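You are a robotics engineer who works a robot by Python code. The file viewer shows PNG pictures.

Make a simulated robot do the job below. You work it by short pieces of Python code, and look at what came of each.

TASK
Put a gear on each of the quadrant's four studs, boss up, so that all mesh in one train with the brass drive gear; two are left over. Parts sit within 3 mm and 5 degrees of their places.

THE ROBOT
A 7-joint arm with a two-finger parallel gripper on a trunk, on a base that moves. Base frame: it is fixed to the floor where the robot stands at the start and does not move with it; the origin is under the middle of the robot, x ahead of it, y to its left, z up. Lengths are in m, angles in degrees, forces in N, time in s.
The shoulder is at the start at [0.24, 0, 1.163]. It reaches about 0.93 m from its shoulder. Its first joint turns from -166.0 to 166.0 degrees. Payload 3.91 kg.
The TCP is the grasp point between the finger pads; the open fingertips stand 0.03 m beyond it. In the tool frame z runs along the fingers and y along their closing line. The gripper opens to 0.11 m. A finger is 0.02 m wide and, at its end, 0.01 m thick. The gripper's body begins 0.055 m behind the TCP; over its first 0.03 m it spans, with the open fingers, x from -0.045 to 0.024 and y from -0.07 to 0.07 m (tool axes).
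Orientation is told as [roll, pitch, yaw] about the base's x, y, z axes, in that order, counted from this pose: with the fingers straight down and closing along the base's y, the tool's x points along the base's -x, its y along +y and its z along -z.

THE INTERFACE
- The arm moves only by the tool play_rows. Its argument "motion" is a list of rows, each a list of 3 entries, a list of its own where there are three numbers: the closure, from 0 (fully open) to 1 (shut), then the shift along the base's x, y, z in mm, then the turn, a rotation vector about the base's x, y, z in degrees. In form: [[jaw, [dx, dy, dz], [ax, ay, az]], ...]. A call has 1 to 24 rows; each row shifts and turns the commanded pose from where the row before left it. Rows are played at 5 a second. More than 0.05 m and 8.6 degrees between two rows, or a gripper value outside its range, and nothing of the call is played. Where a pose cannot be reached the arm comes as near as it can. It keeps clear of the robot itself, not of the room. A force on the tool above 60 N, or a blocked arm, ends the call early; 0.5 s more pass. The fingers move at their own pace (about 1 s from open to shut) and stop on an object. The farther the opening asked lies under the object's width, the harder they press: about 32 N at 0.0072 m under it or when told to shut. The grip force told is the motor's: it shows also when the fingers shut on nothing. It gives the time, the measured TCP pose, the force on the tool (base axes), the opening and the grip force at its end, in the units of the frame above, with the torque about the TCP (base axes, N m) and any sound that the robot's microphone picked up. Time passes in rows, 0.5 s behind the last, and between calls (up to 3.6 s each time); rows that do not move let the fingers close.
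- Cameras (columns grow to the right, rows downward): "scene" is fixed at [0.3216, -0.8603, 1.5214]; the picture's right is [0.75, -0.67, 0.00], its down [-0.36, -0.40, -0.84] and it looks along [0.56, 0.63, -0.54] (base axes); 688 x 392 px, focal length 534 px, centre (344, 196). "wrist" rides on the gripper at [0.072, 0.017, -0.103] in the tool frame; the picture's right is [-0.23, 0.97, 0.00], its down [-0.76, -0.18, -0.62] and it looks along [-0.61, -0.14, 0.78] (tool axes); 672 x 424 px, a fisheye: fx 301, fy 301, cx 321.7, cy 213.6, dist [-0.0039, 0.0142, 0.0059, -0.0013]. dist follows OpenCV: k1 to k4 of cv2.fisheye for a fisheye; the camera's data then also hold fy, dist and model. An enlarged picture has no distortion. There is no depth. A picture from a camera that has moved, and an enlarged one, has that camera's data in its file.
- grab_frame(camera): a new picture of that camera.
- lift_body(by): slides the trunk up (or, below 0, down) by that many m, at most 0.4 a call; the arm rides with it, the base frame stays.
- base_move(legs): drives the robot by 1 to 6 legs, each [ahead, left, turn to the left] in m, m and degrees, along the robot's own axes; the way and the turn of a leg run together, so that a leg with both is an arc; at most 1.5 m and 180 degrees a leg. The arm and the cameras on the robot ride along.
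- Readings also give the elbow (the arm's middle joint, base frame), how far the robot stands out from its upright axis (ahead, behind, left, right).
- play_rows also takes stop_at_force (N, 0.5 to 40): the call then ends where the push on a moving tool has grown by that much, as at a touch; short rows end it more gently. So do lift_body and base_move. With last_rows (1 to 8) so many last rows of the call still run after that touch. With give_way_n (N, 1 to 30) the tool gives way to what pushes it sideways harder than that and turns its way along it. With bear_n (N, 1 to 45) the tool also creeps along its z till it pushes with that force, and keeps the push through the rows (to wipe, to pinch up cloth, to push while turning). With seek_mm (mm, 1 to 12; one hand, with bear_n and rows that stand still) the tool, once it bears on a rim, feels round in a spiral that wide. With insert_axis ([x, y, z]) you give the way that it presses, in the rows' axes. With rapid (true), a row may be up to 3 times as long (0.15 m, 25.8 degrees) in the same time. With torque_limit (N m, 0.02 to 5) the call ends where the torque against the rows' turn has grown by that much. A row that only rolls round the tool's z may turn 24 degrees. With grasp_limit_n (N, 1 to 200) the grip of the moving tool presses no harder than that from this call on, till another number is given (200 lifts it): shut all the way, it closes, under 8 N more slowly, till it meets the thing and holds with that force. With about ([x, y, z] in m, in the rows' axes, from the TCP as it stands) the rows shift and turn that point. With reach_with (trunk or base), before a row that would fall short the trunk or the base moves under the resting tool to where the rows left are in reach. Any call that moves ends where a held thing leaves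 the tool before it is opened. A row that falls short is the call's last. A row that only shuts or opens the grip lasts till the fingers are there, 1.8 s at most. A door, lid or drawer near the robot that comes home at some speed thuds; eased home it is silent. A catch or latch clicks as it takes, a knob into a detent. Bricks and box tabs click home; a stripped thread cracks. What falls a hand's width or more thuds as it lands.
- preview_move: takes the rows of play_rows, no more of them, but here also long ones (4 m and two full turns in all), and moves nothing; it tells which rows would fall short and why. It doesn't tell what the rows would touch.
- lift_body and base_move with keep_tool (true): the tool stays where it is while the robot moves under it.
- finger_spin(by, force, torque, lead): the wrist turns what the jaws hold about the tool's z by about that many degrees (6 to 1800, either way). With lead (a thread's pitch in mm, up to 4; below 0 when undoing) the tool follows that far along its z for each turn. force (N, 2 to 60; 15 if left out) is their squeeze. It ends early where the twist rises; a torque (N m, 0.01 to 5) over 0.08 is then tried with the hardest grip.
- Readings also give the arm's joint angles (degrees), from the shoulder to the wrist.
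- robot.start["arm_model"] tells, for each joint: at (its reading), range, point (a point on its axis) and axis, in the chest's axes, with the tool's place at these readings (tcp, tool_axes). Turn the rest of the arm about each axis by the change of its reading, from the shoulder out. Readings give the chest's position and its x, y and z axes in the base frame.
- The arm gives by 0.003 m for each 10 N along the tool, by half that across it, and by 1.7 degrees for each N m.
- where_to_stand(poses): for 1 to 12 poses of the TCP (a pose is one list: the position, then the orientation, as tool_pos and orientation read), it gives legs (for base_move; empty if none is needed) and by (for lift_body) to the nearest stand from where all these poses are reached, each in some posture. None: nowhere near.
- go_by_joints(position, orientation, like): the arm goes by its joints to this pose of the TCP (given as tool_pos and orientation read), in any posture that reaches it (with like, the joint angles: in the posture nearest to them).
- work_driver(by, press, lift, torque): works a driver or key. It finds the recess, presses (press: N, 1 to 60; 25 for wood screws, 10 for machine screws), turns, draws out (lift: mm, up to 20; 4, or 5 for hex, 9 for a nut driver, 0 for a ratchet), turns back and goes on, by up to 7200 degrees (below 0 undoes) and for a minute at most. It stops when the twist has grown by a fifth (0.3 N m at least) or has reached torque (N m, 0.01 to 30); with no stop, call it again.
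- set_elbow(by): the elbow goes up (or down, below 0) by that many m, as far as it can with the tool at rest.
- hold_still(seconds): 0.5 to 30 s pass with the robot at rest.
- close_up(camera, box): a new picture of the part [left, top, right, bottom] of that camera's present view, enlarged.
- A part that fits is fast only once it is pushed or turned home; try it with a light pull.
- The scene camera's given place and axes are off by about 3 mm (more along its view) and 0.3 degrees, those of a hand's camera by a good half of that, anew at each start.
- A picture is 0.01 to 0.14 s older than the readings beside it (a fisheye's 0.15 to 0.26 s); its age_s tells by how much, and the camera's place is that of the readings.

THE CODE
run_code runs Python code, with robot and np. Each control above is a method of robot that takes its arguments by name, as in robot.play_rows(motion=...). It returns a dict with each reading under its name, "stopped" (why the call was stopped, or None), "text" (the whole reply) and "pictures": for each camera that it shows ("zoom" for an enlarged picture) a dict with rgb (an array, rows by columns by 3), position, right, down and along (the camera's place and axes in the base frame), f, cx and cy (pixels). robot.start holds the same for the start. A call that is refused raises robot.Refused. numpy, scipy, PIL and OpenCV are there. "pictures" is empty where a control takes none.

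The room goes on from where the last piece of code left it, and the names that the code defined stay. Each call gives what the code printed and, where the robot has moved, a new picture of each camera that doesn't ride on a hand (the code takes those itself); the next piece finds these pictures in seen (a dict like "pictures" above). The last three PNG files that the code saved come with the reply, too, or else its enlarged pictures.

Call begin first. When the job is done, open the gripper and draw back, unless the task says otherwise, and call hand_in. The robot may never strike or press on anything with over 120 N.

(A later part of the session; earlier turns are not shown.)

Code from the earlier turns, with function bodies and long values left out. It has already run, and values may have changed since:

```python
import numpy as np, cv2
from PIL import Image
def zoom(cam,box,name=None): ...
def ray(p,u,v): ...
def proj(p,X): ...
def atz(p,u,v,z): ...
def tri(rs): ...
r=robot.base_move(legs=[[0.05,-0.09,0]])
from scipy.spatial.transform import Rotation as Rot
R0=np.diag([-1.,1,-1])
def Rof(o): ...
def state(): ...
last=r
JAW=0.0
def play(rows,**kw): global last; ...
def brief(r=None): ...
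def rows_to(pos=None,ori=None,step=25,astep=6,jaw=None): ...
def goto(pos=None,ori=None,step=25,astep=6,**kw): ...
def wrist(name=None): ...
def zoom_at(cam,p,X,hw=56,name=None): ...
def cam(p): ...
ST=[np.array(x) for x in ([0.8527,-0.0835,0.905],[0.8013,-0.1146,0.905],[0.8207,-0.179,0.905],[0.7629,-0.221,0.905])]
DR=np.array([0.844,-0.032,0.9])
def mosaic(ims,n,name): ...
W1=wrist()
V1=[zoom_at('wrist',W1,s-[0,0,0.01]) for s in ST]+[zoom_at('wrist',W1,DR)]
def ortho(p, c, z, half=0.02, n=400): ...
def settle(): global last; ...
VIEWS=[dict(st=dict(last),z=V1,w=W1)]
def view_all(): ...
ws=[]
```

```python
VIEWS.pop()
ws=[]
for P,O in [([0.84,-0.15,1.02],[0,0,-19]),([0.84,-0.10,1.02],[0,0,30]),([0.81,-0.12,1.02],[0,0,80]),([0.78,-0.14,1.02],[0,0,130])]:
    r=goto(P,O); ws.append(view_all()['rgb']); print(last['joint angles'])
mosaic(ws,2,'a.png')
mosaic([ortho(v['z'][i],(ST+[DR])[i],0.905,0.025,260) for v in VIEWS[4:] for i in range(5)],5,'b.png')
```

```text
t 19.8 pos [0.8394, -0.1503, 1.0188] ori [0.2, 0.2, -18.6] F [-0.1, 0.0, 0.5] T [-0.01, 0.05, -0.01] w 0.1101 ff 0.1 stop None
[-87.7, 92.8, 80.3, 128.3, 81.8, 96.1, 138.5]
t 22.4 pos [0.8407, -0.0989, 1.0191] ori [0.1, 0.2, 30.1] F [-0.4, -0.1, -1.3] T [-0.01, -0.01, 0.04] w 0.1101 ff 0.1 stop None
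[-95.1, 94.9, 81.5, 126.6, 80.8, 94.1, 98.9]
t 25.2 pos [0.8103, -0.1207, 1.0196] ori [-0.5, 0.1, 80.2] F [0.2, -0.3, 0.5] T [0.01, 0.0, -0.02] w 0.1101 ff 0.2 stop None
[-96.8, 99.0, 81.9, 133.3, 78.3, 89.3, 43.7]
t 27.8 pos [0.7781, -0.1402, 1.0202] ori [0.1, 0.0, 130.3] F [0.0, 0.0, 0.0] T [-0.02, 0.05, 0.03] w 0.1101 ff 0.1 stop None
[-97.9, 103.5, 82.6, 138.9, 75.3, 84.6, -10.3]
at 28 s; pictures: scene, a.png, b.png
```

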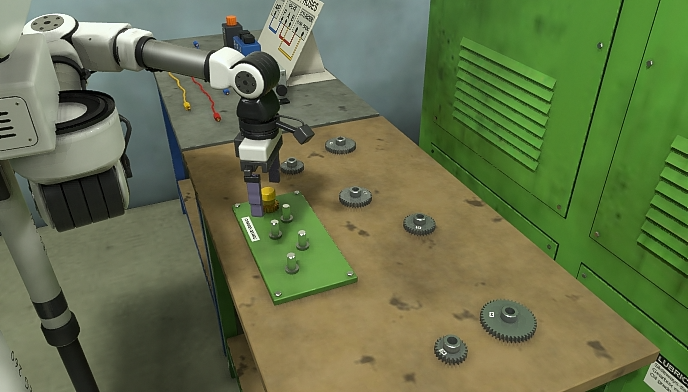

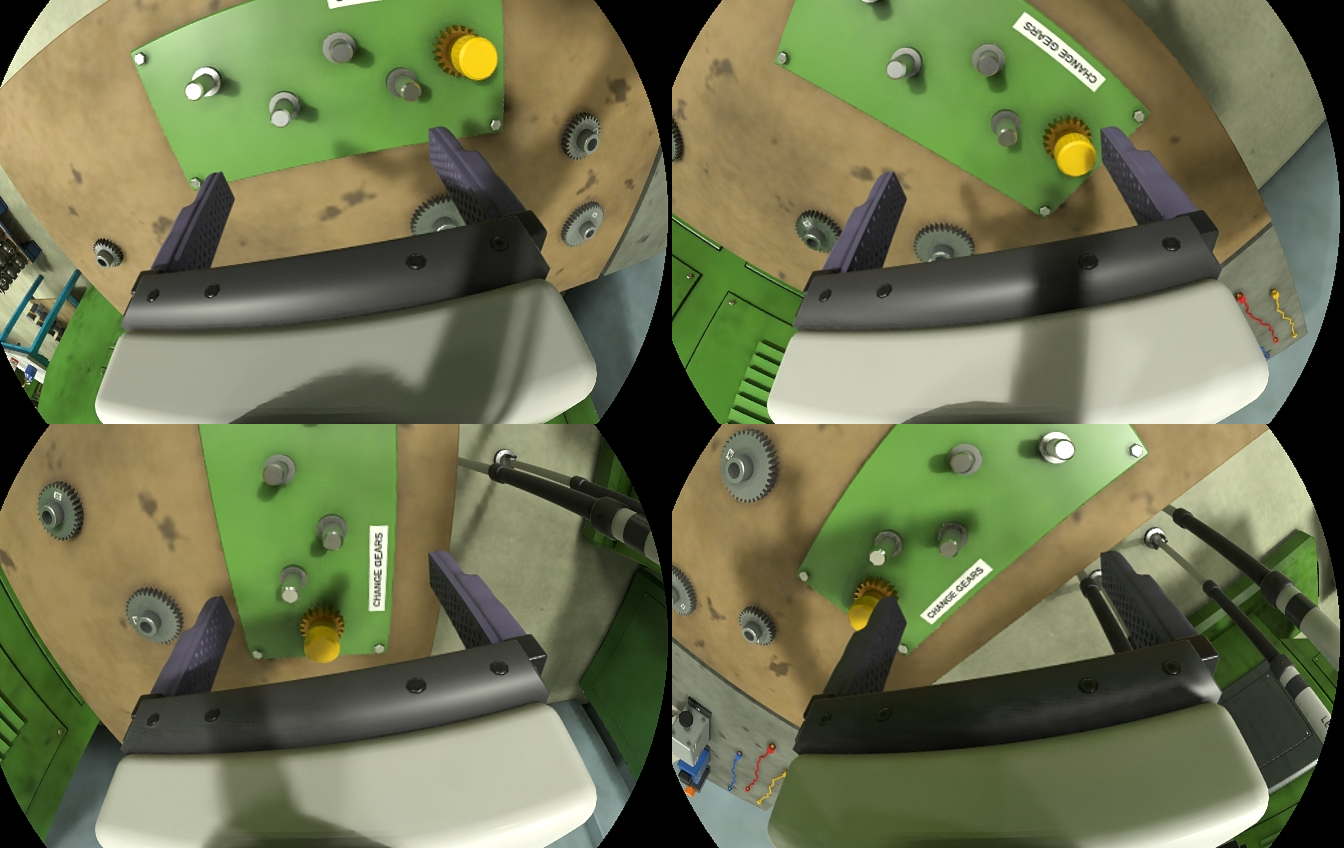

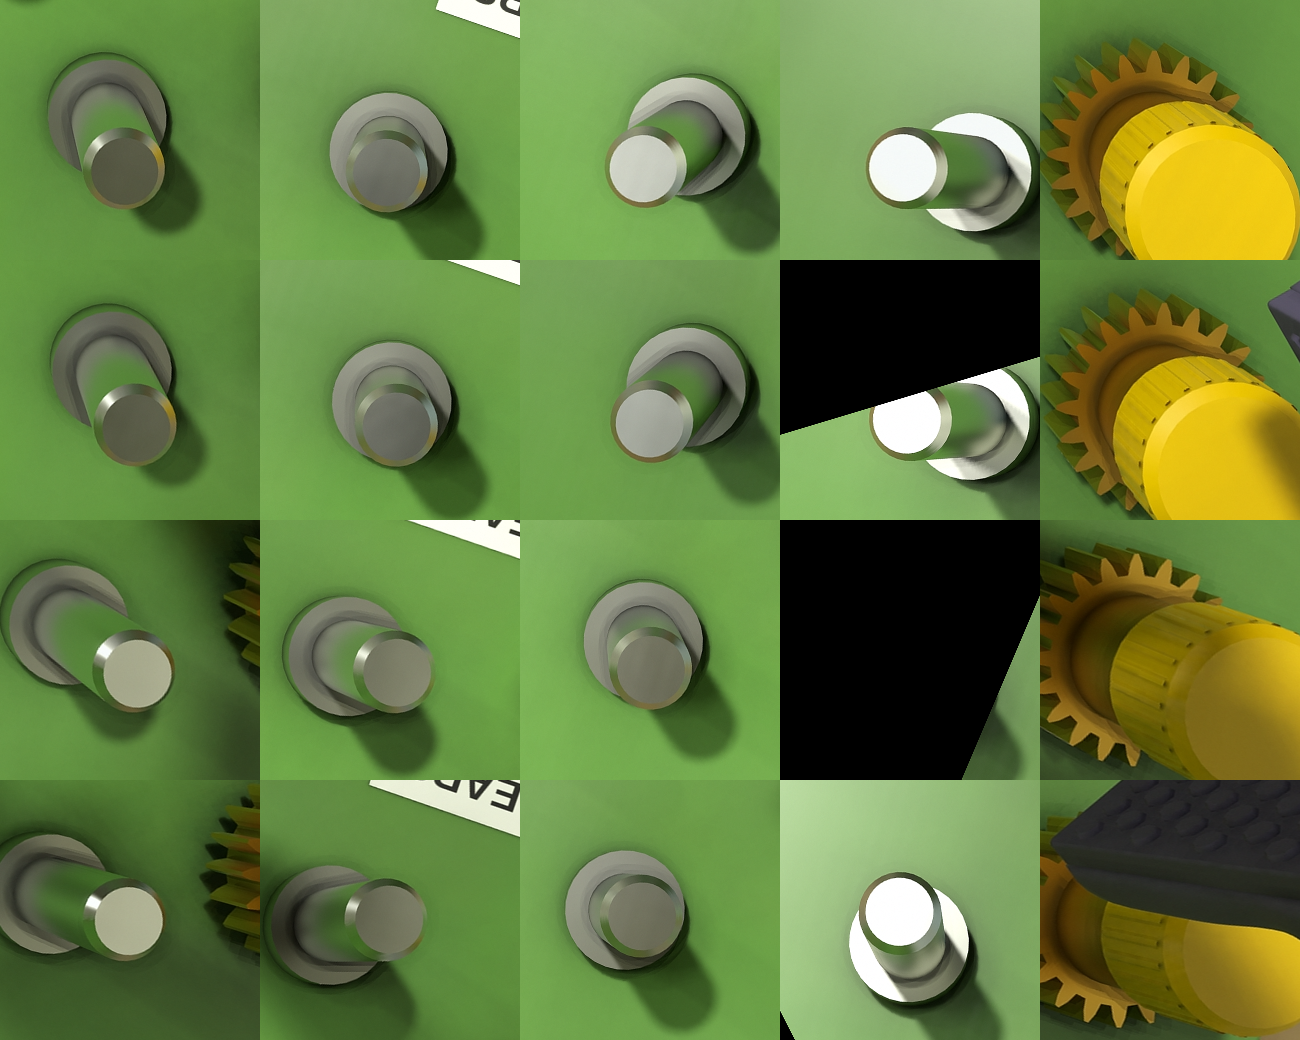

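```python
from scipy.optimize import least_squares, minimize
from scipy.ndimage import map_coordinates, gaussian_filter
def fitcircle(p,c,z,r,rng=0.001,arc=None,rr=0.0005):
    img=gaussian_filter(p['rgb'].astype(float),(0.8,0.8,0))
    th=np.linspace(0,2*np.pi,120,endpoint=False) if arc is None else np.radians(np.linspace(arc[0],arc[1],100))
    e=np.stack([np.cos(th),np.sin(th),0*th],-1)
    def samp(X):
        uv=proj(p,X)-0.5
        return np.stack([map_coordinates(img[...,k],[uv[...,1],uv[...,0]],order=1,mode='nearest') for k in range(3)],-1)
    def sc(q):
        C=np.array([q[0]/1000,q[1]/1000,z]); R=q[2]/1000
        d=np.linalg.norm(samp(C+e*(R+0.00012))-samp(C+e*(R-0.00012)),axis=-1)
        return -np.mean(np.sqrt(d))
    g=np.arange(-rng,rng+1e-9,0.00025)*1000
    best=min(((sc([c[0]*1000+a,c[1]*1000+b,r*1000+d]),a,b,d) for a in g for b in g for d in np.arange(-rr,rr+1e-9,0.00025)*1000))
    x0=np.array([c[0]*1000+best[1],c[1]*1000+best[2],r*1000+best[3]])
    o=minimize(sc,x0,method='Nelder-Mead',options=dict(initial_simplex=np.vstack([x0,x0+0.15*np.eye(3)]),xatol=0.005,fatol=1e-4))
    return np.array([o.x[0]/1000,o.x[1]/1000,z]),o.x[2]/1000,-o.fun
init={0:{1:(122,172),2:(118,171),3:(115,169)},1:{0:(125,166),1:(127,168),2:(124,164),3:(123,164)},2:{0:(133,175),1:(133,174),2:(128,171),3:(125,169)},3:{2:(107,162),3:(106,161)},
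4:{0:(124,170),1:(126,172),2:(122,169),3:(122,167)},5:{0:(136,167),1:(137,166),2:(129,163)},6:{0:(137,153),1:(136,153),2:(131,150)},7:{0:(129,141),1:(130,139),2:(124,136),3:(119,131)}}
OBS=[]
for vi,d in init.items():
    for si,(u,v) in d.items():
        c=ST[si][:2]+np.array([v-130,u-130])*0.05/260
        C,R,s=fitcircle(VIEWS[vi]['z'][si],c,0.905,0.0065,rng=0.0005,rr=0.00025)
        OBS.append((vi,si,C)); print(vi,si,C,round(R*1000,2),round(s,1))
def corr(p,q):
    # q: camera shift (mm, camera axes), camera turn (deg, camera axes)
    M=np.stack([p['right'],p['down'],p['along']],1); p2=dict(p)
    p2['position']=p['position']+M@q[:3]/1000
    M2=M@Rot.from_rotvec(q[3:6],degrees=True).as_matrix()
    p2['right'],p2['down'],p2['along']=M2.T
    return p2
def res(x):
    out=[]
    for vi,si,C in OBS:
        p=VIEWS[vi]['z'][si]; u,v=proj(p,C)
        X=atz(corr(p,x[:6]),u,v,x[14]/1000)
        out+=list((X[:2]*1000-x[6+2*si:8+2*si])/0.4)
    return np.r_[out,x[:3]/1.7,x[3:6]/0.17]
x0=np.r_[np.zeros(6),np.array(ST)[:,:2].ravel()*1000,905]
o=least_squares(res,x0);print(o.x); print((o.fun[:-6]*0.4).reshape(-1,2).round(2).tolist())
print(np.sqrt(np.diag(np.linalg.inv(o.jac.T@o.jac))))
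S=o.x[6:14].reshape(4,2);print(np.linalg.norm(np.diff(S,axis=0),axis=1))
```

```text
0 1 [ 0.81   -0.1162  0.905 ] 6.48 5.2
0 2 [ 0.8287 -0.1816  0.905 ] 6.47 6.1
0 3 [ 0.7705 -0.2239  0.905 ] 6.5 11.1
1 0 [ 0.8598 -0.0844  0.905 ] 6.44 5.1
1 1 [ 0.8087 -0.1152  0.905 ] 6.47 12.7
1 2 [ 0.8273 -0.1801  0.905 ] 6.45 9.1
1 3 [ 0.7695 -0.2222  0.905 ] 6.45 8.8
2 0 [ 0.8617 -0.0828  0.905 ] 6.51 7.7
2 1 [ 0.81   -0.1139  0.905 ] 6.5 5.2
2 2 [ 0.8288 -0.1795  0.905 ] 6.5 4.7
2 3 [ 0.7704 -0.2219  0.905 ] 6.52 12.9
3 2 [ 0.827  -0.1834  0.905 ] 6.48 7.9
3 3 [ 0.7688 -0.2258  0.905 ] 6.53 10.6
4 0 [ 0.8607 -0.0845  0.905 ] 6.44 5.5
4 1 [ 0.8095 -0.1153  0.905 ] 6.45 4.7
4 2 [ 0.8281 -0.1803  0.905 ] 6.46 9.5
4 3 [ 0.7702 -0.2224  0.905 ] 6.47 11.9
5 0 [ 0.86   -0.0823  0.905 ] 6.5 4.7
5 1 [ 0.8083 -0.1133  0.905 ] 6.52 5.1
5 2 [ 0.8271 -0.1791  0.905 ] 6.52 8.2
6 0 [ 0.8573 -0.082   0.905 ] 6.52 9.2
6 1 [ 0.8057 -0.1132  0.905 ] 6.5 6.0
6 2 [ 0.8245 -0.1788  0.905 ] 6.5 4.8
7 0 [ 0.8548 -0.0837  0.905 ] 6.52 9.8
7 1 [ 0.8031 -0.1148  0.905 ] 6.51 5.5
7 2 [ 0.8219 -0.1805  0.905 ] 6.51 5.2
7 3 [ 0.7632 -0.223   0.905 ] 6.54 14.1
[  -1.0198   -1.5159   -0.9704    0.0579   -0.0686   -0.5513  857.051
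  -84.9396  806.237  -116.1477  825.2044 -180.985   767.5392 -223.3858
  906.6473]
[[-0.04, -0.76], [0.05, -0.56], [0.42, -0.68], [-0.54, 0.11], [-0.2, 0.41], [-0.16, 0.72], [0.17, 0.51], [0.08, 0.51], [0.08, 0.74], [0.22, 0.81], [0.3, 0.64], [-0.93, -0.39], [-0.74, -0.54], [-0.53, -0.37], [-0.08, 0.07], [-0.04, 0.5], [0.39, 0.51], [0.68, -0.07], [0.49, 0.03], [0.77, -0.33], [0.42, -0.34], [0.23, -0.48], [0.45, -0.46], [-0.12, 0.16], [-0.48, -0.0], [-0.36, -0.29], [-0.54, -0.44]]
[0.5124 1.1432 1.3712 0.1465 0.1188 0.0992 0.2231 0.2284 0.1733 0.1774
 0.1626 0.1639 0.2157 0.2251 1.7573]
[59.6322 67.5548 71.5759]
at 28 s; pictures: none, as the robot has not moved
```

```python
# bundle with per-view pose noise
def res2(x):
    out=[]
    pv=x[15:].reshape(-1,6)
    for vi,si,C in OBS:
        p=VIEWS[vi]['z'][si]; u,v=proj(p,C)
        X=atz(corr(p,x[:6]+pv[vi]),u,v,x[14]/1000)
        out+=list((X[:2]*1000-x[6+2*si:8+2*si])/0.05)
    return np.r_[out,x[:3]/1.7,x[3:6]/0.17,(pv/[.3,.3,.3,.08,.08,.08]).ravel()]
o2=least_squares(res2,np.r_[o.x,np.zeros(6*len(VIEWS))]);print(o2.x[:15]);print(o2.x[15:].reshape(-1,6).round(2)); print(np.std(o2.fun[:2*len(OBS)])*0.05)
S=o2.x[6:14].reshape(4,2);print(np.linalg.norm(np.diff(S,axis=0),axis=1))
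Q=o2.x[:6]; PV=o2.x[15:].reshape(-1,6); ZT=o2.x[14]/1000
STUD=np.c_[S/1000,np.full(4,ZT)]
def vz(vi,si): return corr(VIEWS[vi]['z'][si],Q+PV[vi])
mosaic([ortho(vz(vi,si),STUD[si],ZT-0.03,0.025,300) for vi,si in [(1,3),(6,0),(7,0),(0,3)]]+[ortho(vz(vi,4),[0.849,-0.03],ZT-0.018,0.025,300) for vi in (0,1,2,4,5,6,7)],4,'a.png')
```

```text
[  -2.2347   -1.3324   -0.9899    0.0458    0.0191   -0.155   857.0372
  -85.9907  806.2449 -116.703   824.9561 -181.359   767.4244 -223.411
  907.347 ]
[[ 0.23 -0.01 -0.48  0.03  0.05  0.02]
 [-0.08  0.72 -0.53 -0.14 -0.09 -0.03]
 [-0.41 -0.14  0.32 -0.01 -0.12 -0.09]
 [ 0.47  0.08 -0.14 -0.01  0.1   0.06]
 [-0.16  0.61 -0.95 -0.05 -0.04 -0.03]
 [-0.19 -0.61  0.5   0.1  -0.    0.  ]
 [ 0.24 -0.13  0.45  0.06  0.06  0.09]
 [-0.18 -0.56  0.81  0.04  0.04 -0.06]]
0.02419442991990617
[59.3557 67.3091 71.262 ]
at 28 s; pictures: a.png
```

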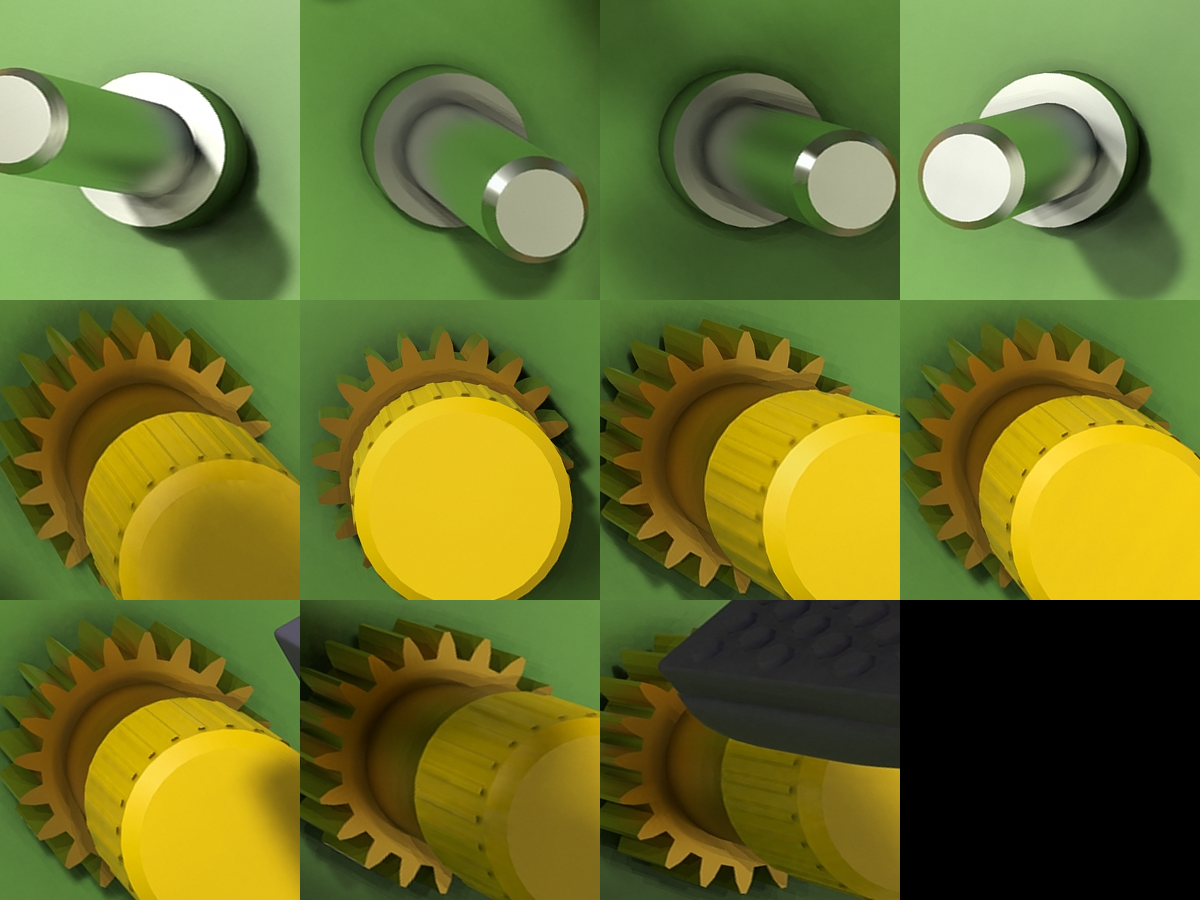

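```python
def res3(x):
    S=x[6:14].reshape(4,2)
    return np.r_[res2(x),(np.linalg.norm(np.diff(S,axis=0),axis=1)-[60,68,72])/0.15]
o3=least_squares(res3,o2.x);print(o3.x[:15]);print(o3.x[15:].reshape(-1,6).round(2))
S=o3.x[6:14].reshape(4,2);print(np.linalg.norm(np.diff(S,axis=0),axis=1))
Q=o3.x[:6]; PV=o3.x[15:].reshape(-1,6); ZT=o3.x[14]/1000
STUD=np.c_[S/1000,np.full(4,ZT)]
def outline(N,bl=0.4,nf=5):
    rb=N*np.cos(np.radians(20)); inv=lambda a:np.tan(a)-a
    def half(r): return (np.pi-bl)/2/N+inv(np.radians(20))-inv(np.arccos(np.minimum(1,rb/r)))
    rs=np.linspace(N-1.2,N+1.7,nf); P=[];Nn=[]
    for sgn in (1,-1):
        a=sgn*half(rs); a2=sgn*half(rs+0.01)
        p=rs*np.exp(1j*a); t=(rs+0.01)*np.exp(1j*a2)-p; t/=abs(t)
        P+=list(p);Nn+=list(t*1j*sgn)
    P+=[N+2+0j,N+2+0j];Nn+=[1+0j,1+0j]
    k=np.exp(2j*np.pi*np.arange(N)/N)[:,None]
    return (k*np.array(P)).ravel(),(k*np.array(Nn)).ravel()
def fitgear(p,c,z,N,rng=1.5,keep=None,bl=0.6,free=True,step=0.5):
    img=gaussian_filter(p['rgb'].astype(float),(0.8,0.8,0))
    P0,N0=outline(N,bl)
    H,Wd=img.shape[:2]
    def samp(Zc):
        uv=proj(p,np.stack([Zc.real/1000,Zc.imag/1000,np.full(Zc.shape,z)],-1))-0.5
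        return np.stack([map_coordinates(img[...,k],[uv[...,1],uv[...,0]],order=1,mode='nearest') for k in range(3)],-1)
    def sc(q,e=0.2):
        k=np.exp(1j*q[2]/N); P=P0*k*(1+q[3]/N); Nn=N0*k
        w=np.ones(len(P)) if keep is None else keep(np.degrees(np.angle(P))).astype(float)
        P=P+q[0]+1j*q[1]
        a=samp(P-Nn*e); b=samp(P+Nn*e)
        d=np.linalg.norm(a-b,axis=-1)
        m=np.median(a[w>0],axis=0)
        return -np.sum(w*(np.sqrt(d)-0.5*np.sqrt(np.linalg.norm(a-m,axis=-1))))/w.sum()
    g=np.arange(-rng,rng+1e-9,step)
    c=np.array(c[:2])*1000
    cand=sorted((sc([c[0]+a,c[1]+b,ph,0],0.4),a,b,ph) for a in g for b in g for ph in np.arange(0,2*np.pi,0.5))[:3]
    best=None
    for _,a,b,ph in cand:
        x0=np.array([c[0]+a,c[1]+b,ph,0])
        f=sc if free else (lambda q: sc(np.r_[q[:3],0])+q[3]**2)
        o=minimize(f,x0,method='Nelder-Mead',options=dict(initial_simplex=np.vstack([x0,x0+0.25*np.eye(4)]),xatol=0.01,fatol=1e-4))
        if best is None or o.fun<best.fun: best=o
    q=best.x
    return dict(c=np.array([q[0]/1000,q[1]/1000,z]),ph=np.degrees(q[2]/N)%(360/N),dr=q[3],s=-best.fun,N=N,bl=bl)
def overlay(p,G,n=600,half=None):
    N=G['N']; half=half or (N+6)/1000
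    im=ortho(p,G['c'],G['c'][2],half,n).copy()
    P,_=outline(N,G['bl']); P=P*np.exp(1j*np.radians(G['ph']))*(1+G['dr']/N)
    for w in list(P)+[0j]:
        cv2.circle(im,(int(round((w.imag/1000/half*n/2+(n-1)/2)*16)),int(round((w.real/1000/half*n/2+(n-1)/2)*16))),16,(255,0,0),-1,cv2.LINE_AA,4)
    return im
def arcf(a0,hw): return lambda a: np.abs((a-a0+180)%360-180)<hw
ims=[];DG=[]
for vi in (1,2,4,5,6):
    p=vz(vi,4); d=p['position'][:2]-[0.851,-0.03]
    G=fitgear(p,[0.8512,-0.0297],ZT-0.018,20,keep=arcf(np.degrees(np.arctan2(d[1],d[0])),85))
    print(vi,G, np.linalg.norm((G['c']-STUD[0])[:2])); ims.append(overlay(p,G,420)); DG.append(G)
mosaic(ims,3,'a.png')
```

```text
[  -2.0278   -1.6415   -1.2218    0.0467    0.0088   -0.1718  857.5124
  -85.3808  806.2524 -116.3864  825.152  -181.6335  767.0889 -224.0907
  905.3124]
[[ 0.11 -0.13 -0.59  0.06  0.02  0.01]
 [ 0.33  0.7  -0.65 -0.12 -0.04 -0.01]
 [-0.65 -0.01  0.4  -0.06 -0.15 -0.11]
 [ 0.4   0.13 -0.05 -0.03  0.09  0.06]
 [-0.17  0.58 -0.94 -0.05 -0.04 -0.02]
 [-0.1  -0.57  0.57  0.08  0.02  0.01]
 [ 0.2  -0.15  0.44  0.07  0.05  0.08]
 [-0.19 -0.6   0.78  0.06  0.05 -0.05]]
[59.9077 67.9292 71.9302]
1 {'c': array([ 0.8515, -0.03  ,  0.8873]), 'ph': np.float64(17.16539082573994), 'dr': np.float64(-0.0921151521344671), 's': np.float64(5.6106978723502925), 'N': 20, 'bl': 0.6} 0.05571289840494183
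2 {'c': array([ 0.8514, -0.0299,  0.8873]), 'ph': np.float64(17.206005559964975), 'dr': np.float64(0.03108003824614898), 's': np.float64(5.28737369197981), 'N': 20, 'bl': 0.6} 0.05576775023298488
4 {'c': array([ 0.8515, -0.0298,  0.8873]), 'ph': np.float64(17.29189373088453), 'dr': np.float64(-0.02842201279311896), 's': np.float64(5.042637229430063), 'N': 20, 'bl': 0.6} 0.05591219193892483
5 {'c': array([ 0.8515, -0.0297,  0.8873]), 'ph': np.float64(17.225172317830896), 'dr': np.float64(0.01672072466048665), 's': np.float64(5.288857531464788), 'N': 20, 'bl': 0.6} 0.05603104517186408
6 {'c': array([ 0.8515, -0.0298,  0.8873]), 'ph': np.float64(17.163905426747593), 'dr': np.float64(0.07118848162254272), 's': np.float64(4.795251735754315), 'N': 20, 'bl': 0.6} 0.05591396816400072
at 28 s; pictures: a.png
```

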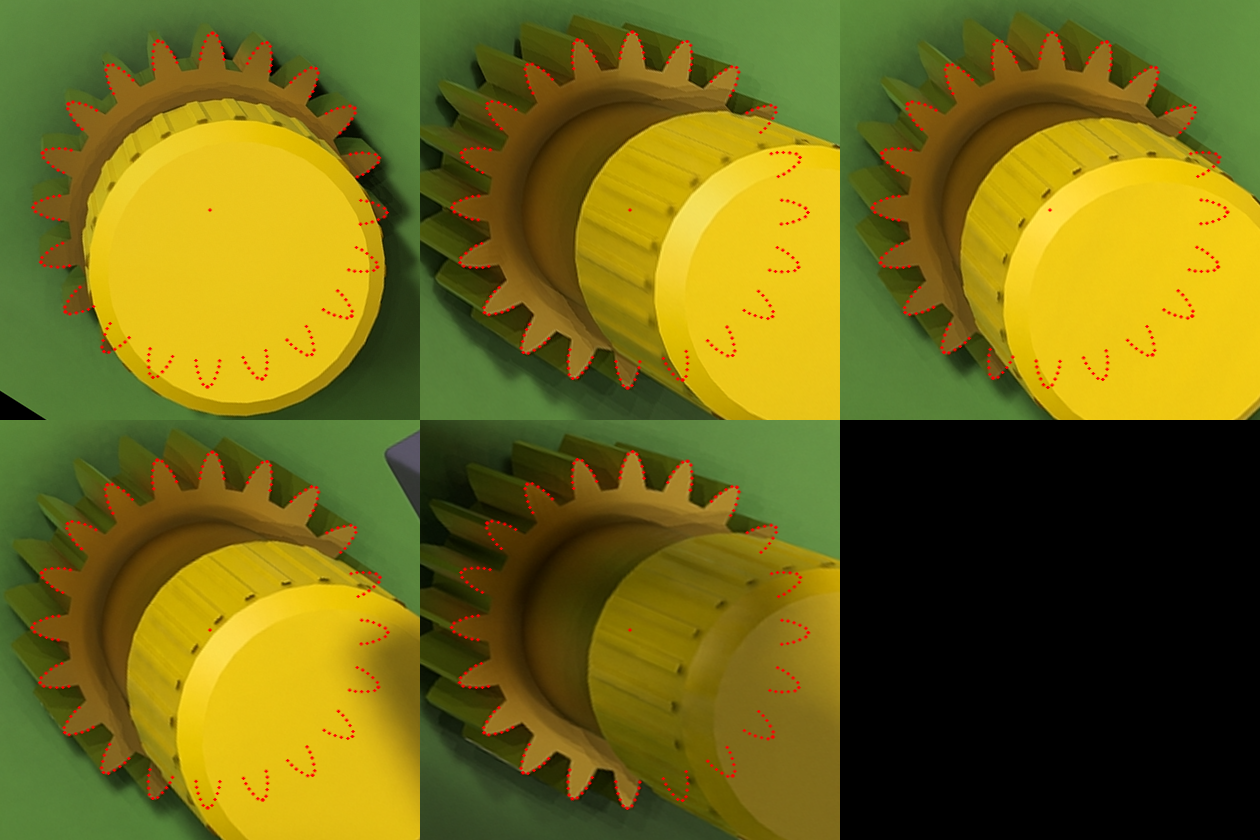

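```python
DRIVE=dict(DG[2]); DRIVE['ph']=17.2
g=atz(corr(VIEWS[3]['w'],Q),551,498-424,0.87); print(g)
def wz(X,hw=80,name=None):
    W=wrist(); p=zoom_at('wrist',corr(W,Q),X,hw,name); return corr(p,Q),corr(W,Q)
goto([0.93,-0.12,1.02],[0,0,80])
goto([g[0],g[1]+0.02,0.98],[0,0,80]); settle()
p1,W=wz(g,70,'a.png')
goto([g[0]+0.03,g[1]-0.02,0.97],[0,0,80]); settle()
p2,W=wz(g,70,'b.png')
for p in (p1,p2):
    for z in (0.868,0.872):
        print(fitgear(p,g,z,36,rng=4,step=1))
```

```text
[ 1.0248 -0.1065  0.87  ]
t 30.5 pos [0.9303, -0.1196, 1.0201] ori [0.5, 0.0, 79.5] F [-0.7, 0.2, -0.4] T [0.01, 0.02, 0.01] w 0.1101 ff 0.0 stop None
t 32.0 pos [1.025, -0.0871, 0.9805] ori [-0.1, 0.0, 80.0] F [0.9, -1.2, -0.1] T [-0.01, 0.0, -0.02] w 0.1101 ff 0.1 stop None
t 33.5 pos [1.0569, -0.127, 0.9689] ori [-0.1, -0.1, 80.1] F [0.1, -0.1, -0.1] T [-0.01, 0.03, 0.0] w 0.1101 ff 0.1 stop None
{'c': array([ 1.0286, -0.1029,  0.868 ]), 'ph': np.float64(1.8558321433189318), 'dr': np.float64(0.039633916745108536), 's': np.float64(-0.7585048193729412), 'N': 36, 'bl': 0.6}
{'c': array([ 1.028 , -0.1036,  0.872 ]), 'ph': np.float64(1.9590042287601677), 'dr': np.float64(0.013637385904725997), 's': np.float64(-0.7625650349417968), 'N': 36, 'bl': 0.6}
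{'c': array([ 1.0284, -0.1075,  0.868 ]), 'ph': np.float64(1.7790744016610425), 'dr': np.float64(0.2157344720206965), 's': np.float64(-0.7890682484585255), 'N': 36, 'bl': 0.6}
{'c': array([ 1.028 , -0.1092,  0.872 ]), 'ph': np.float64(1.673460169641429), 'dr': np.float64(0.3925893123913742), 's': np.float64(-0.7589816988893583), 'N': 36, 'bl': 0.6}
at 34 s; pictures: scene, a.png, b.png
```

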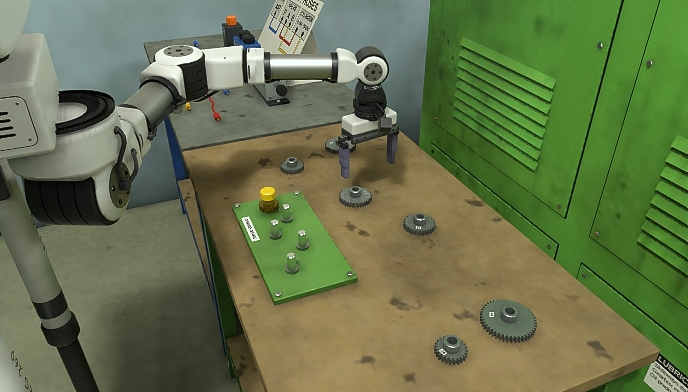

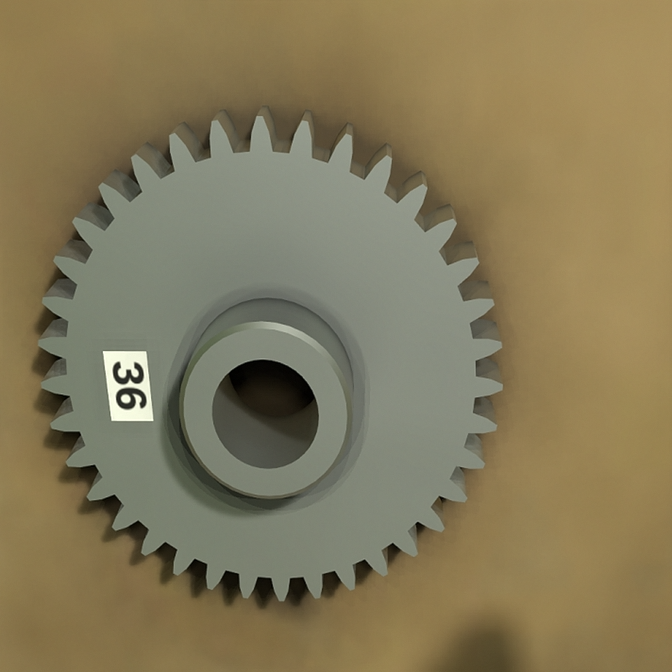

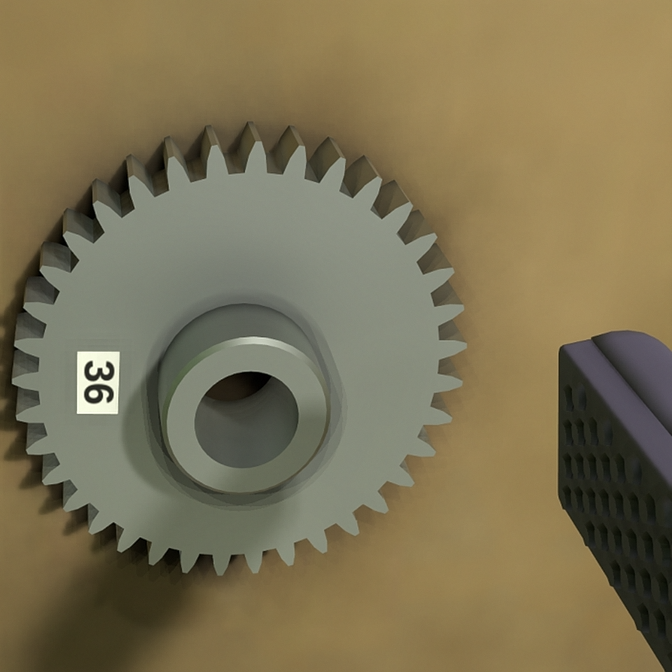

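```python
B,e=tri([ray(p1,265,413),ray(p2,246,419)]);print(B,e)
for p in (p1,p2):
    print(fitcircle(p,B,B[2],0.0083,rng=0.001))
    for z in (0.868,0.872):
        G=fitgear(p,B,z,36,rng=2,step=1);print(G)
mosaic([overlay(p2,G)],1,'a.png')
```

```text
[ 1.0371 -0.1067  0.8824] [np.float64(0.0003088653408466512), np.float64(0.00030886534084704445)]
(array([ 1.037 , -0.1064,  0.8824]), np.float64(0.008250122961261692), np.float64(9.218386719655557))
{'c': array([ 1.0368, -0.1066,  0.868 ]), 'ph': np.float64(6.8664884156959864), 'dr': np.float64(-0.21437751019427834), 's': np.float64(7.1184098882358136), 'N': 36, 'bl': 0.6}
{'c': array([ 1.0361, -0.1076,  0.872 ]), 'ph': np.float64(6.866468651070165), 'dr': np.float64(-0.8771234497653368), 's': np.float64(7.167758786006097), 'N': 36, 'bl': 0.6}
(array([ 1.0374, -0.106 ,  0.8824]), np.float64(0.008256563608839635), np.float64(7.902794429179895))
{'c': array([ 1.0374, -0.1064,  0.868 ]), 'ph': np.float64(6.854208146325074), 'dr': np.float64(-0.21560169597115542), 's': np.float64(7.197333802232911), 'N': 36, 'bl': 0.6}
{'c': array([ 1.0372, -0.1082,  0.872 ]), 'ph': np.float64(6.856034327426147), 'dr': np.float64(-0.916325232792754), 's': np.float64(7.257718118705559), 'N': 36, 'bl': 0.6}
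at 34 s; pictures: a.png
```

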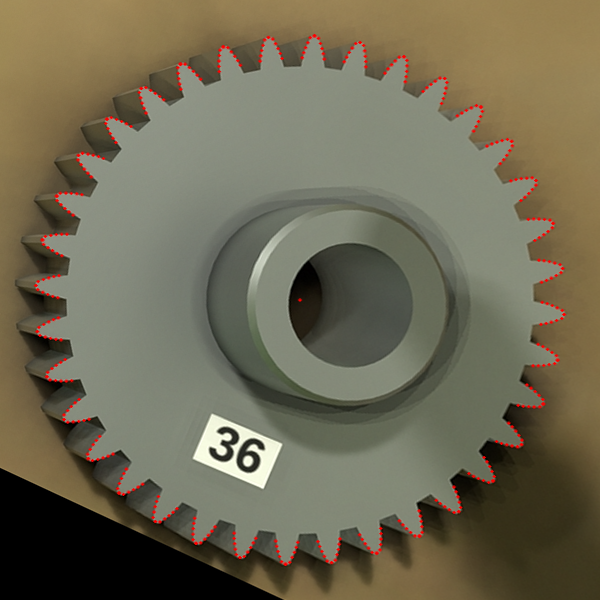

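```python
def refine(p,X,N,rng=2,step=1,keep=None):
    G=fitgear(p,X,X[2],N,rng=rng,step=step,keep=keep)
    c=p['position']+(G['c']-p['position'])/(1+G['dr']/N)
    G2=dict(G);G2['c']=c;G2['dr']=0; return G2
def pg(G): print('N',G['N'],'c',G['c'],'ph %.2f s %.1f'%(G['ph'],G['s']))
for p in (p1,p2): pg(refine(p,[1.037,-0.106,0.867],36,rng=1))
g=np.array([1.0372,-0.1061,0.8667])
JAW=0.5
goto([g[0],g[1],0.93],[0,0,80],step=15); settle(); brief()
p,W=wz(g,100,'a.png'); G=refine(p,g,36); pg(G)
Image.fromarray(W['rgb']).save('b.png')
```

```text
N 36 c [ 1.0371 -0.1063  0.8667] ph 6.87 s 7.1
N 36 c [ 1.0375 -0.1058  0.8668] ph 6.86 s 7.2
t 35.1 pos [1.0369, -0.106, 0.9322] ori [0.0, 0.2, 80.0] F [0.6, 0.0, 0.5] T [0.01, 0.01, 0.02] w 0.0551 ff 0.0 stop None
t 35.6 pos [1.0368, -0.1059, 0.9322] ori [0.0, 0.2, 80.0] F [-0.4, -0.4, 0.0] T [-0.01, 0.0, 0.0] w 0.0551 ff 0.1 stop None
N 36 c [ 1.0366 -0.1064  0.8665] ph 6.84 s 5.9
at 36 s; pictures: scene, a.png, b.png
```

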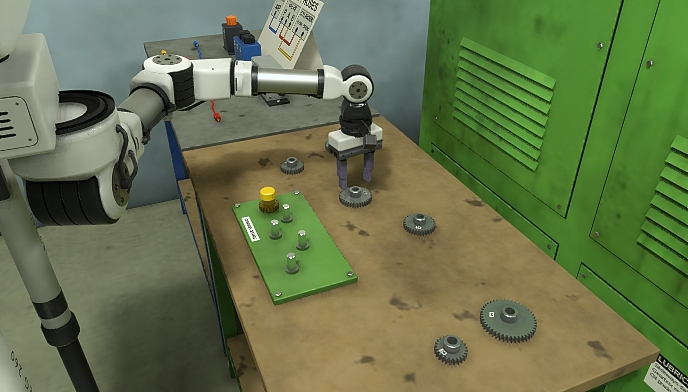

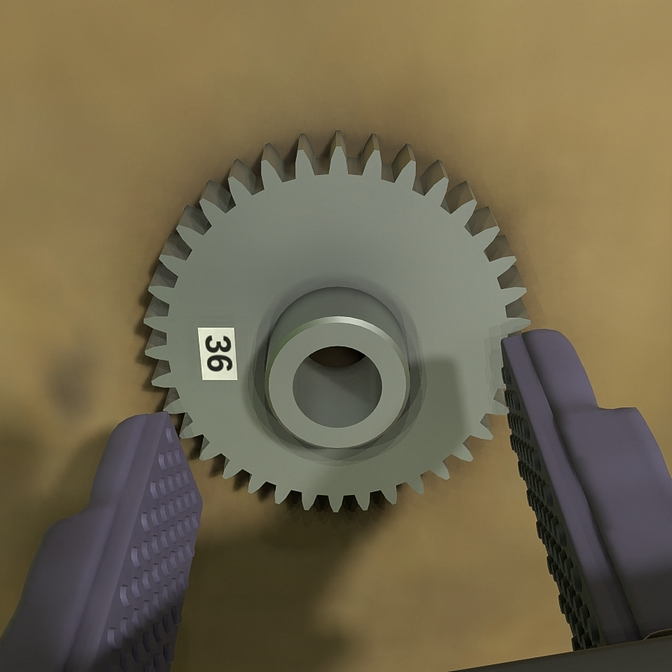

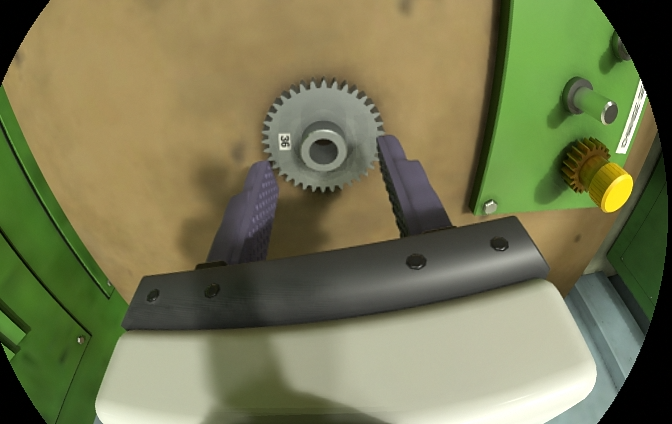

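```python
def Rtool(r=None): return Rof((r or last)['orientation']).as_matrix()@R0
def totool(X,r=None): r=r or last; return (np.asarray(X)-r['tool_pos'])@Rtool(r)
for d in (0.028,0.03,0.032):
    z=last['tool_pos'][2]-d
    print(d,totool(atz(p,167,410,z)),totool(atz(p,503,338,z)),totool(atz(p,202,503,z)))
goto([1.037,-0.1062,0.9],[0,0,80],step=6,stop_at_force=6); settle(); brief()
p,W=wz(g,110,'a.png'); G=refine(p,g,36,keep=arcf(260,75)); pg(G); print(totool(G['c']))
```

```text
0.028 [ 0.014 -0.025  0.028] [0.0141 0.0288 0.028 ] [-0.0044 -0.0251  0.028 ]
0.03 [ 0.013  -0.0256  0.03  ] [0.0132 0.029  0.03  ] [-0.0056 -0.0257  0.03  ]
0.032 [ 0.012  -0.0262  0.032 ] [0.0122 0.0292 0.032 ] [-0.0069 -0.0263  0.032 ]
STOPPED time: 37.9
tool_pos: [1.0368, -0.1071, 0.9005]
orientation: [0.0, 0.2, 80.0]
ft_force: [-0.2, -0.2, 2.6]
ft_torque: [0.0, 0.01, -0.01]
grip_width: 0.0551
finger_force: 0.1
joint angles: [-69.2, 89.5, 97.4, 85.8, 89.8, 82.5, 64.3]
elbow: [0.7275, 0.0722, 1.1514]
joints allow a turn about the tool's z of: [100.0, -230.0]
trunk travel left (down, up): [-0.677, 0.006]
robot x, y, heading: [0.2399, -0.1007, -19.4]
stands out: [0.812, 0.34, 0.385, 0.34]
chest position: [0.3756, -0.1469, 1.1606]
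chest axes: [[0.945, -0.3271, 0.0002], [0.3271, 0.945, 0.0001], [-0.0002, 0.0, 1.0]]
stopped in row 6: the force on the tool changed by as much as was asked; the commanded pose now lies on the row's line, as far along as the tool got
t 37.9 pos [1.0368, -0.1071, 0.9005] ori [0.0, 0.2, 80.0] F [-0.2, -0.2, 2.6] T [0.0, 0.01, -0.01] w 0.0551 ff 0.1 stop stopped in row 6: the force on the tool changed by as much as was asked; the commanded pose now lies on the row's line, as far along as the tool got
t 38.4 pos [1.0368, -0.1071, 0.9005] ori [0.0, 0.2, 80.0] F [-0.4, 0.5, 3.1] T [0.01, -0.03, -0.01] w 0.0551 ff 0.0 stop None
N 36 c [ 1.0363 -0.1068  0.8672] ph 6.87 s 6.0
[-0.0003  0.0006  0.0333]
at 38 s; pictures: scene, a.png
```

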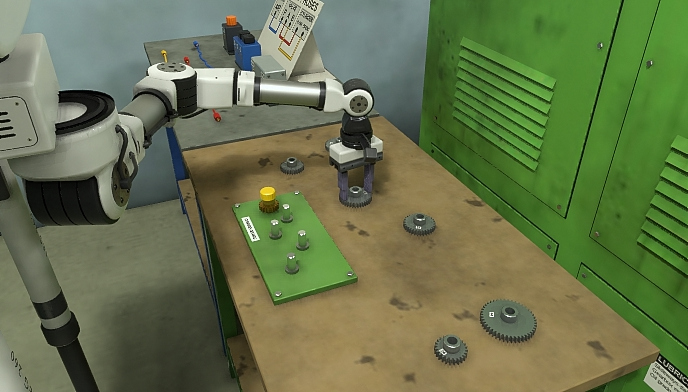

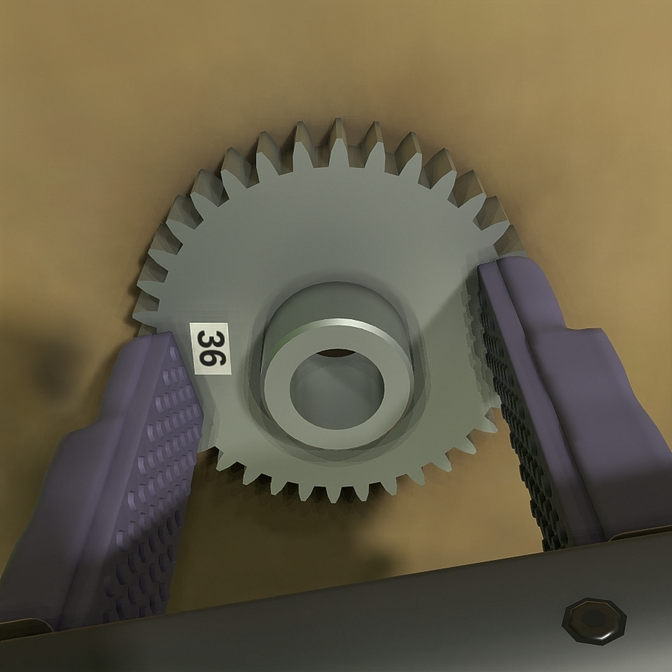

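```python
d=Rtool()@np.array([-1.5,-0.7,0]); 
play([[JAW,d+[0,0,2.5],[0,0,0]],[JAW,[0,0,0],[0,0,0]]]); brief()
play([[0.68,[0,0,0],[0,0,0]]]); brief()
JAW=1.0
play([[JAW,[0,0,0],[0,0,0]]]*3); brief()
play([[JAW,[0,0,4],[0,0,0]]]*2+[[JAW,[0,0,12],[0,0,0]]]*5); settle(); brief()
def inhand(N,name='a.png',guess=(0.001,0.001,0.035)):
    X=np.array(last['tool_pos'])+Rtool()@np.array(guess)
    p,W=wz(X,60+N*1.4,name); yaw=last['orientation'][2]
    G=refine(p,X,N,keep=lambda a:(np.abs((a-(yaw+180)+180)%360-180)<65)|(np.abs((a-yaw+180)%360-180)<28),rng=3); pg(G)
    H=dict(off=totool(G['c']),dph=(G['ph']-yaw)%(360/N),N=N); print('in hand',H)
    return H,G,p
H,G,p=inhand(36); mosaic([overlay(p,G)],1,'b.png')
```

```text
t 39.1 pos [1.0373, -0.106, 0.904] ori [0.0, 0.2, 80.0] F [0.2, -0.8, -0.5] T [0.02, -0.01, -0.01] w 0.0551 ff 0.2 stop None
t 39.6 pos [1.0378, -0.1062, 0.904] ori [0.0, 0.2, 80.0] F [-0.3, 0.2, -0.1] T [0.02, 0.03, 0.0] w 0.0347 ff 0.0 stop None
t 40.6 pos [1.0377, -0.1062, 0.9039] ori [0.0, 0.2, 80.0] F [-0.9, -0.1, -0.4] T [-0.01, 0.0, -0.01] w 0.0259 ff 32.6 stop None
t 42.9 pos [1.0375, -0.1041, 0.969] ori [0.0, 0.2, 80.0] F [0.2, 0.7, -3.9] T [0.0, 0.05, 0.0] w 0.0259 ff 32.1 stop None
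N 36 c [ 1.0361 -0.1056  0.9322] ph 6.60 s 4.8
in hand {'off': array([0.0016, 0.0012, 0.0368]), 'dph': np.float64(6.59526765368048), 'N': 36}
at 43 s; pictures: scene, a.png, b.png
```

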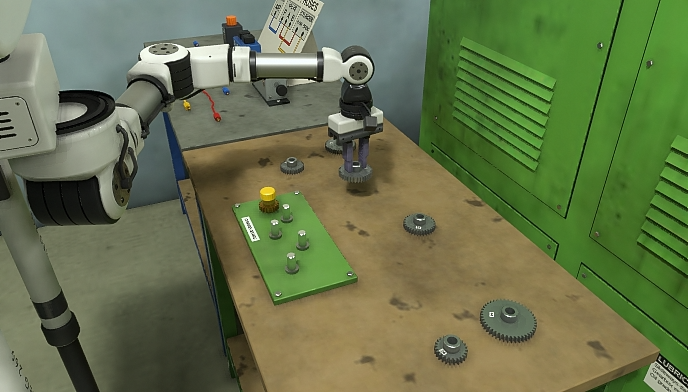

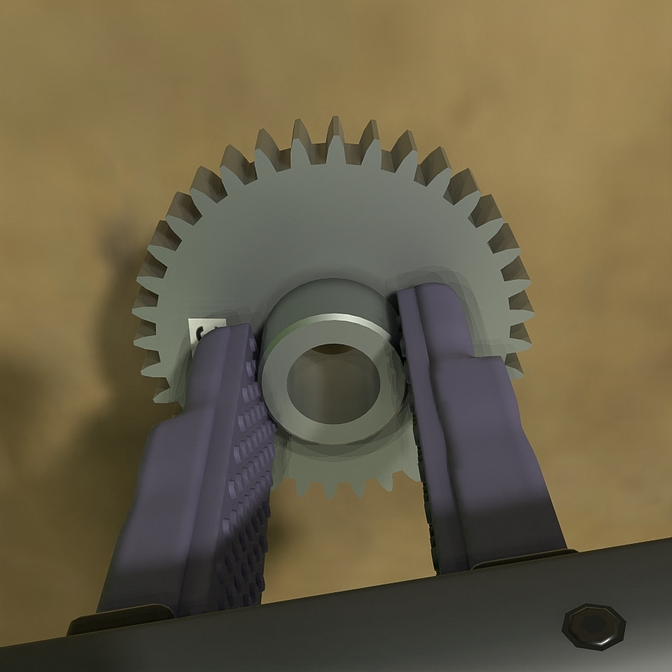

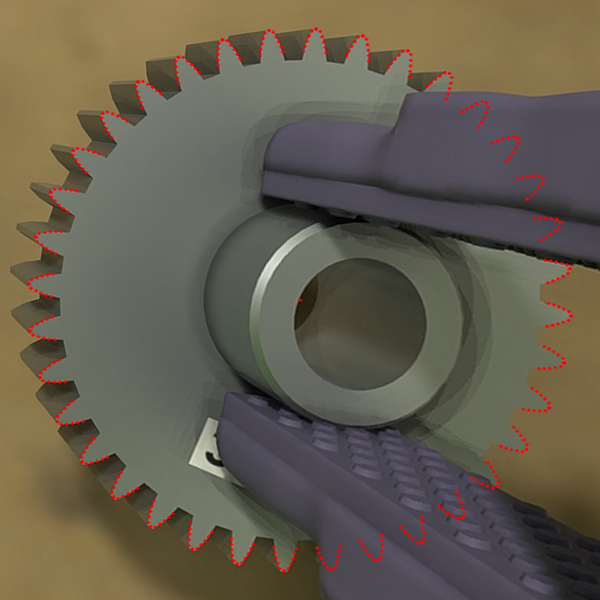

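```python
def mesh_phase(A,cB,NB):
    al=np.degrees(np.arctan2(cB[1]-A['c'][1],cB[0]-A['c'][0]))
    a=(al-A['ph'])*A['N']/360
    return (al+180-(0.5-a)*360/NB)%(360/NB)
def wrap(x,P): return (x+P/2)%P-P/2
def yaw_for(H,ph,y0): return y0+wrap(ph-H['dph']-y0,360/H['N'])
def tcp_for(H,c,zface,yaw):
    return np.array([c[0],c[1],zface])-Rof([0,0,yaw]).as_matrix()@R0@H['off']
ph=mesh_phase(DRIVE,STUD[0],36); yaw=yaw_for(H,ph,80); print(ph,yaw)
P=tcp_for(H,STUD[0],0.945,yaw); print(P)
goto([1.0,-0.10,0.995],[0,0,yaw])
goto([P[0],P[1]-0.004,0.995],[0,0,yaw],step=20)
goto([P[0],P[1]-0.004,0.978],[0,0,yaw],step=8); settle(); brief()
W=wrist('a.png')
```

```text
5.002449805914289 78.40718215223382
[ 0.859  -0.0841  0.9818]
t 43.8 pos [0.9998, -0.101, 0.9964] ori [0.3, -0.2, 78.6] F [-0.1, -1.3, -2.6] T [-0.01, 0.03, 0.01] w 0.0259 ff 32.4 stop None
t 45.8 pos [0.8579, -0.0867, 0.9969] ori [-0.3, -0.1, 78.6] F [-0.8, -0.3, -3.7] T [0.0, 0.02, 0.02] w 0.0259 ff 31.9 stop None
t 46.9 pos [0.8599, -0.0881, 0.9773] ori [-0.2, 0.1, 78.1] F [0.1, -0.2, -4.0] T [-0.03, -0.01, -0.01] w 0.0259 ff 32.4 stop None
t 47.4 pos [0.8598, -0.088, 0.9773] ori [-0.2, 0.1, 78.1] F [0.6, 0.5, -4.8] T [0.01, -0.03, 0.03] w 0.0259 ff 32.1 stop None
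at 47 s; pictures: scene, a.png
```

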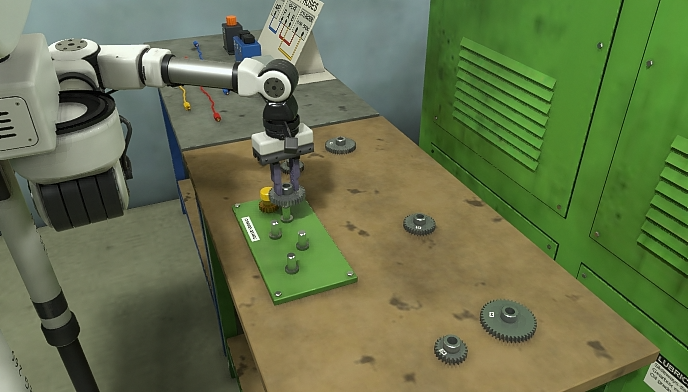

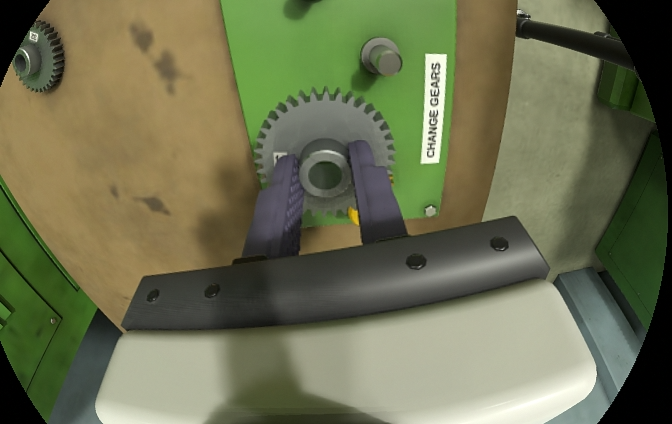

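```python
def stud_off(i,name=None):
    p,W=wz(STUD[i],56,name)
    C,R,s=fitcircle(p,STUD[i],ZT,0.0065,rng=0.002,rr=0.00025)
    C2=p['position']+(C-p['position'])*0.0065/R
    print('stud',i,'off at ZT',(C-STUD[i])*1000,'R %.3f s %.1f'%(R*1000,s),'by size',(C2-STUD[i])*1000)
    return C-STUD[i],C2-STUD[i]
def gear_now(H): return np.array(last['tool_pos'])+Rtool()@H['off']
e,_=stud_off(1); print('gear-stud',(gear_now(H)-STUD[0]-e)*1000)
goto([P[0],P[1]-0.002,0.959],[0,0,yaw],step=5,stop_at_force=5); settle(); brief()
e,_=stud_off(1,'b.png'); H2,G,p=inhand(36); print('gear-stud',(gear_now(H2)-STUD[0]-e)*1000)
zoom('scene',[235,170,335,227],'c.png');
```

```text
stud 1 off at ZT [-0.1302 -0.6678  0.    ] R 6.472 s 5.8 by size [-0.2278 -0.4828 -0.7618]
gear-stud [ 1.0644 -3.3227 35.1964]
t 48.7 pos [0.8598, -0.0887, 0.96] ori [0.3, -0.1, 78.6] F [0.7, -0.1, -4.2] T [-0.03, 0.0, 0.02] w 0.0259 ff 32.4 stop None
t 49.2 pos [0.8597, -0.0886, 0.9602] ori [0.3, -0.1, 78.6] F [0.2, -1.2, -3.0] T [-0.01, 0.02, 0.04] w 0.0259 ff 32.6 stop None
stud 1 off at ZT [1.3194 0.4737 0.    ] R 6.418 s 5.6 by size [ 1.0245  1.0274 -1.9764]
N 36 c [ 0.8603 -0.0886  0.9208] ph 5.02 s 6.1
in hand {'off': array([-0.    , -0.0008,  0.0394]), 'dph': np.float64(6.415535423085643), 'N': 36}
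gear-stud [ 1.4506 -3.7027 15.4941]
at 49 s; pictures: scene, b.png, a.png, c.png
```

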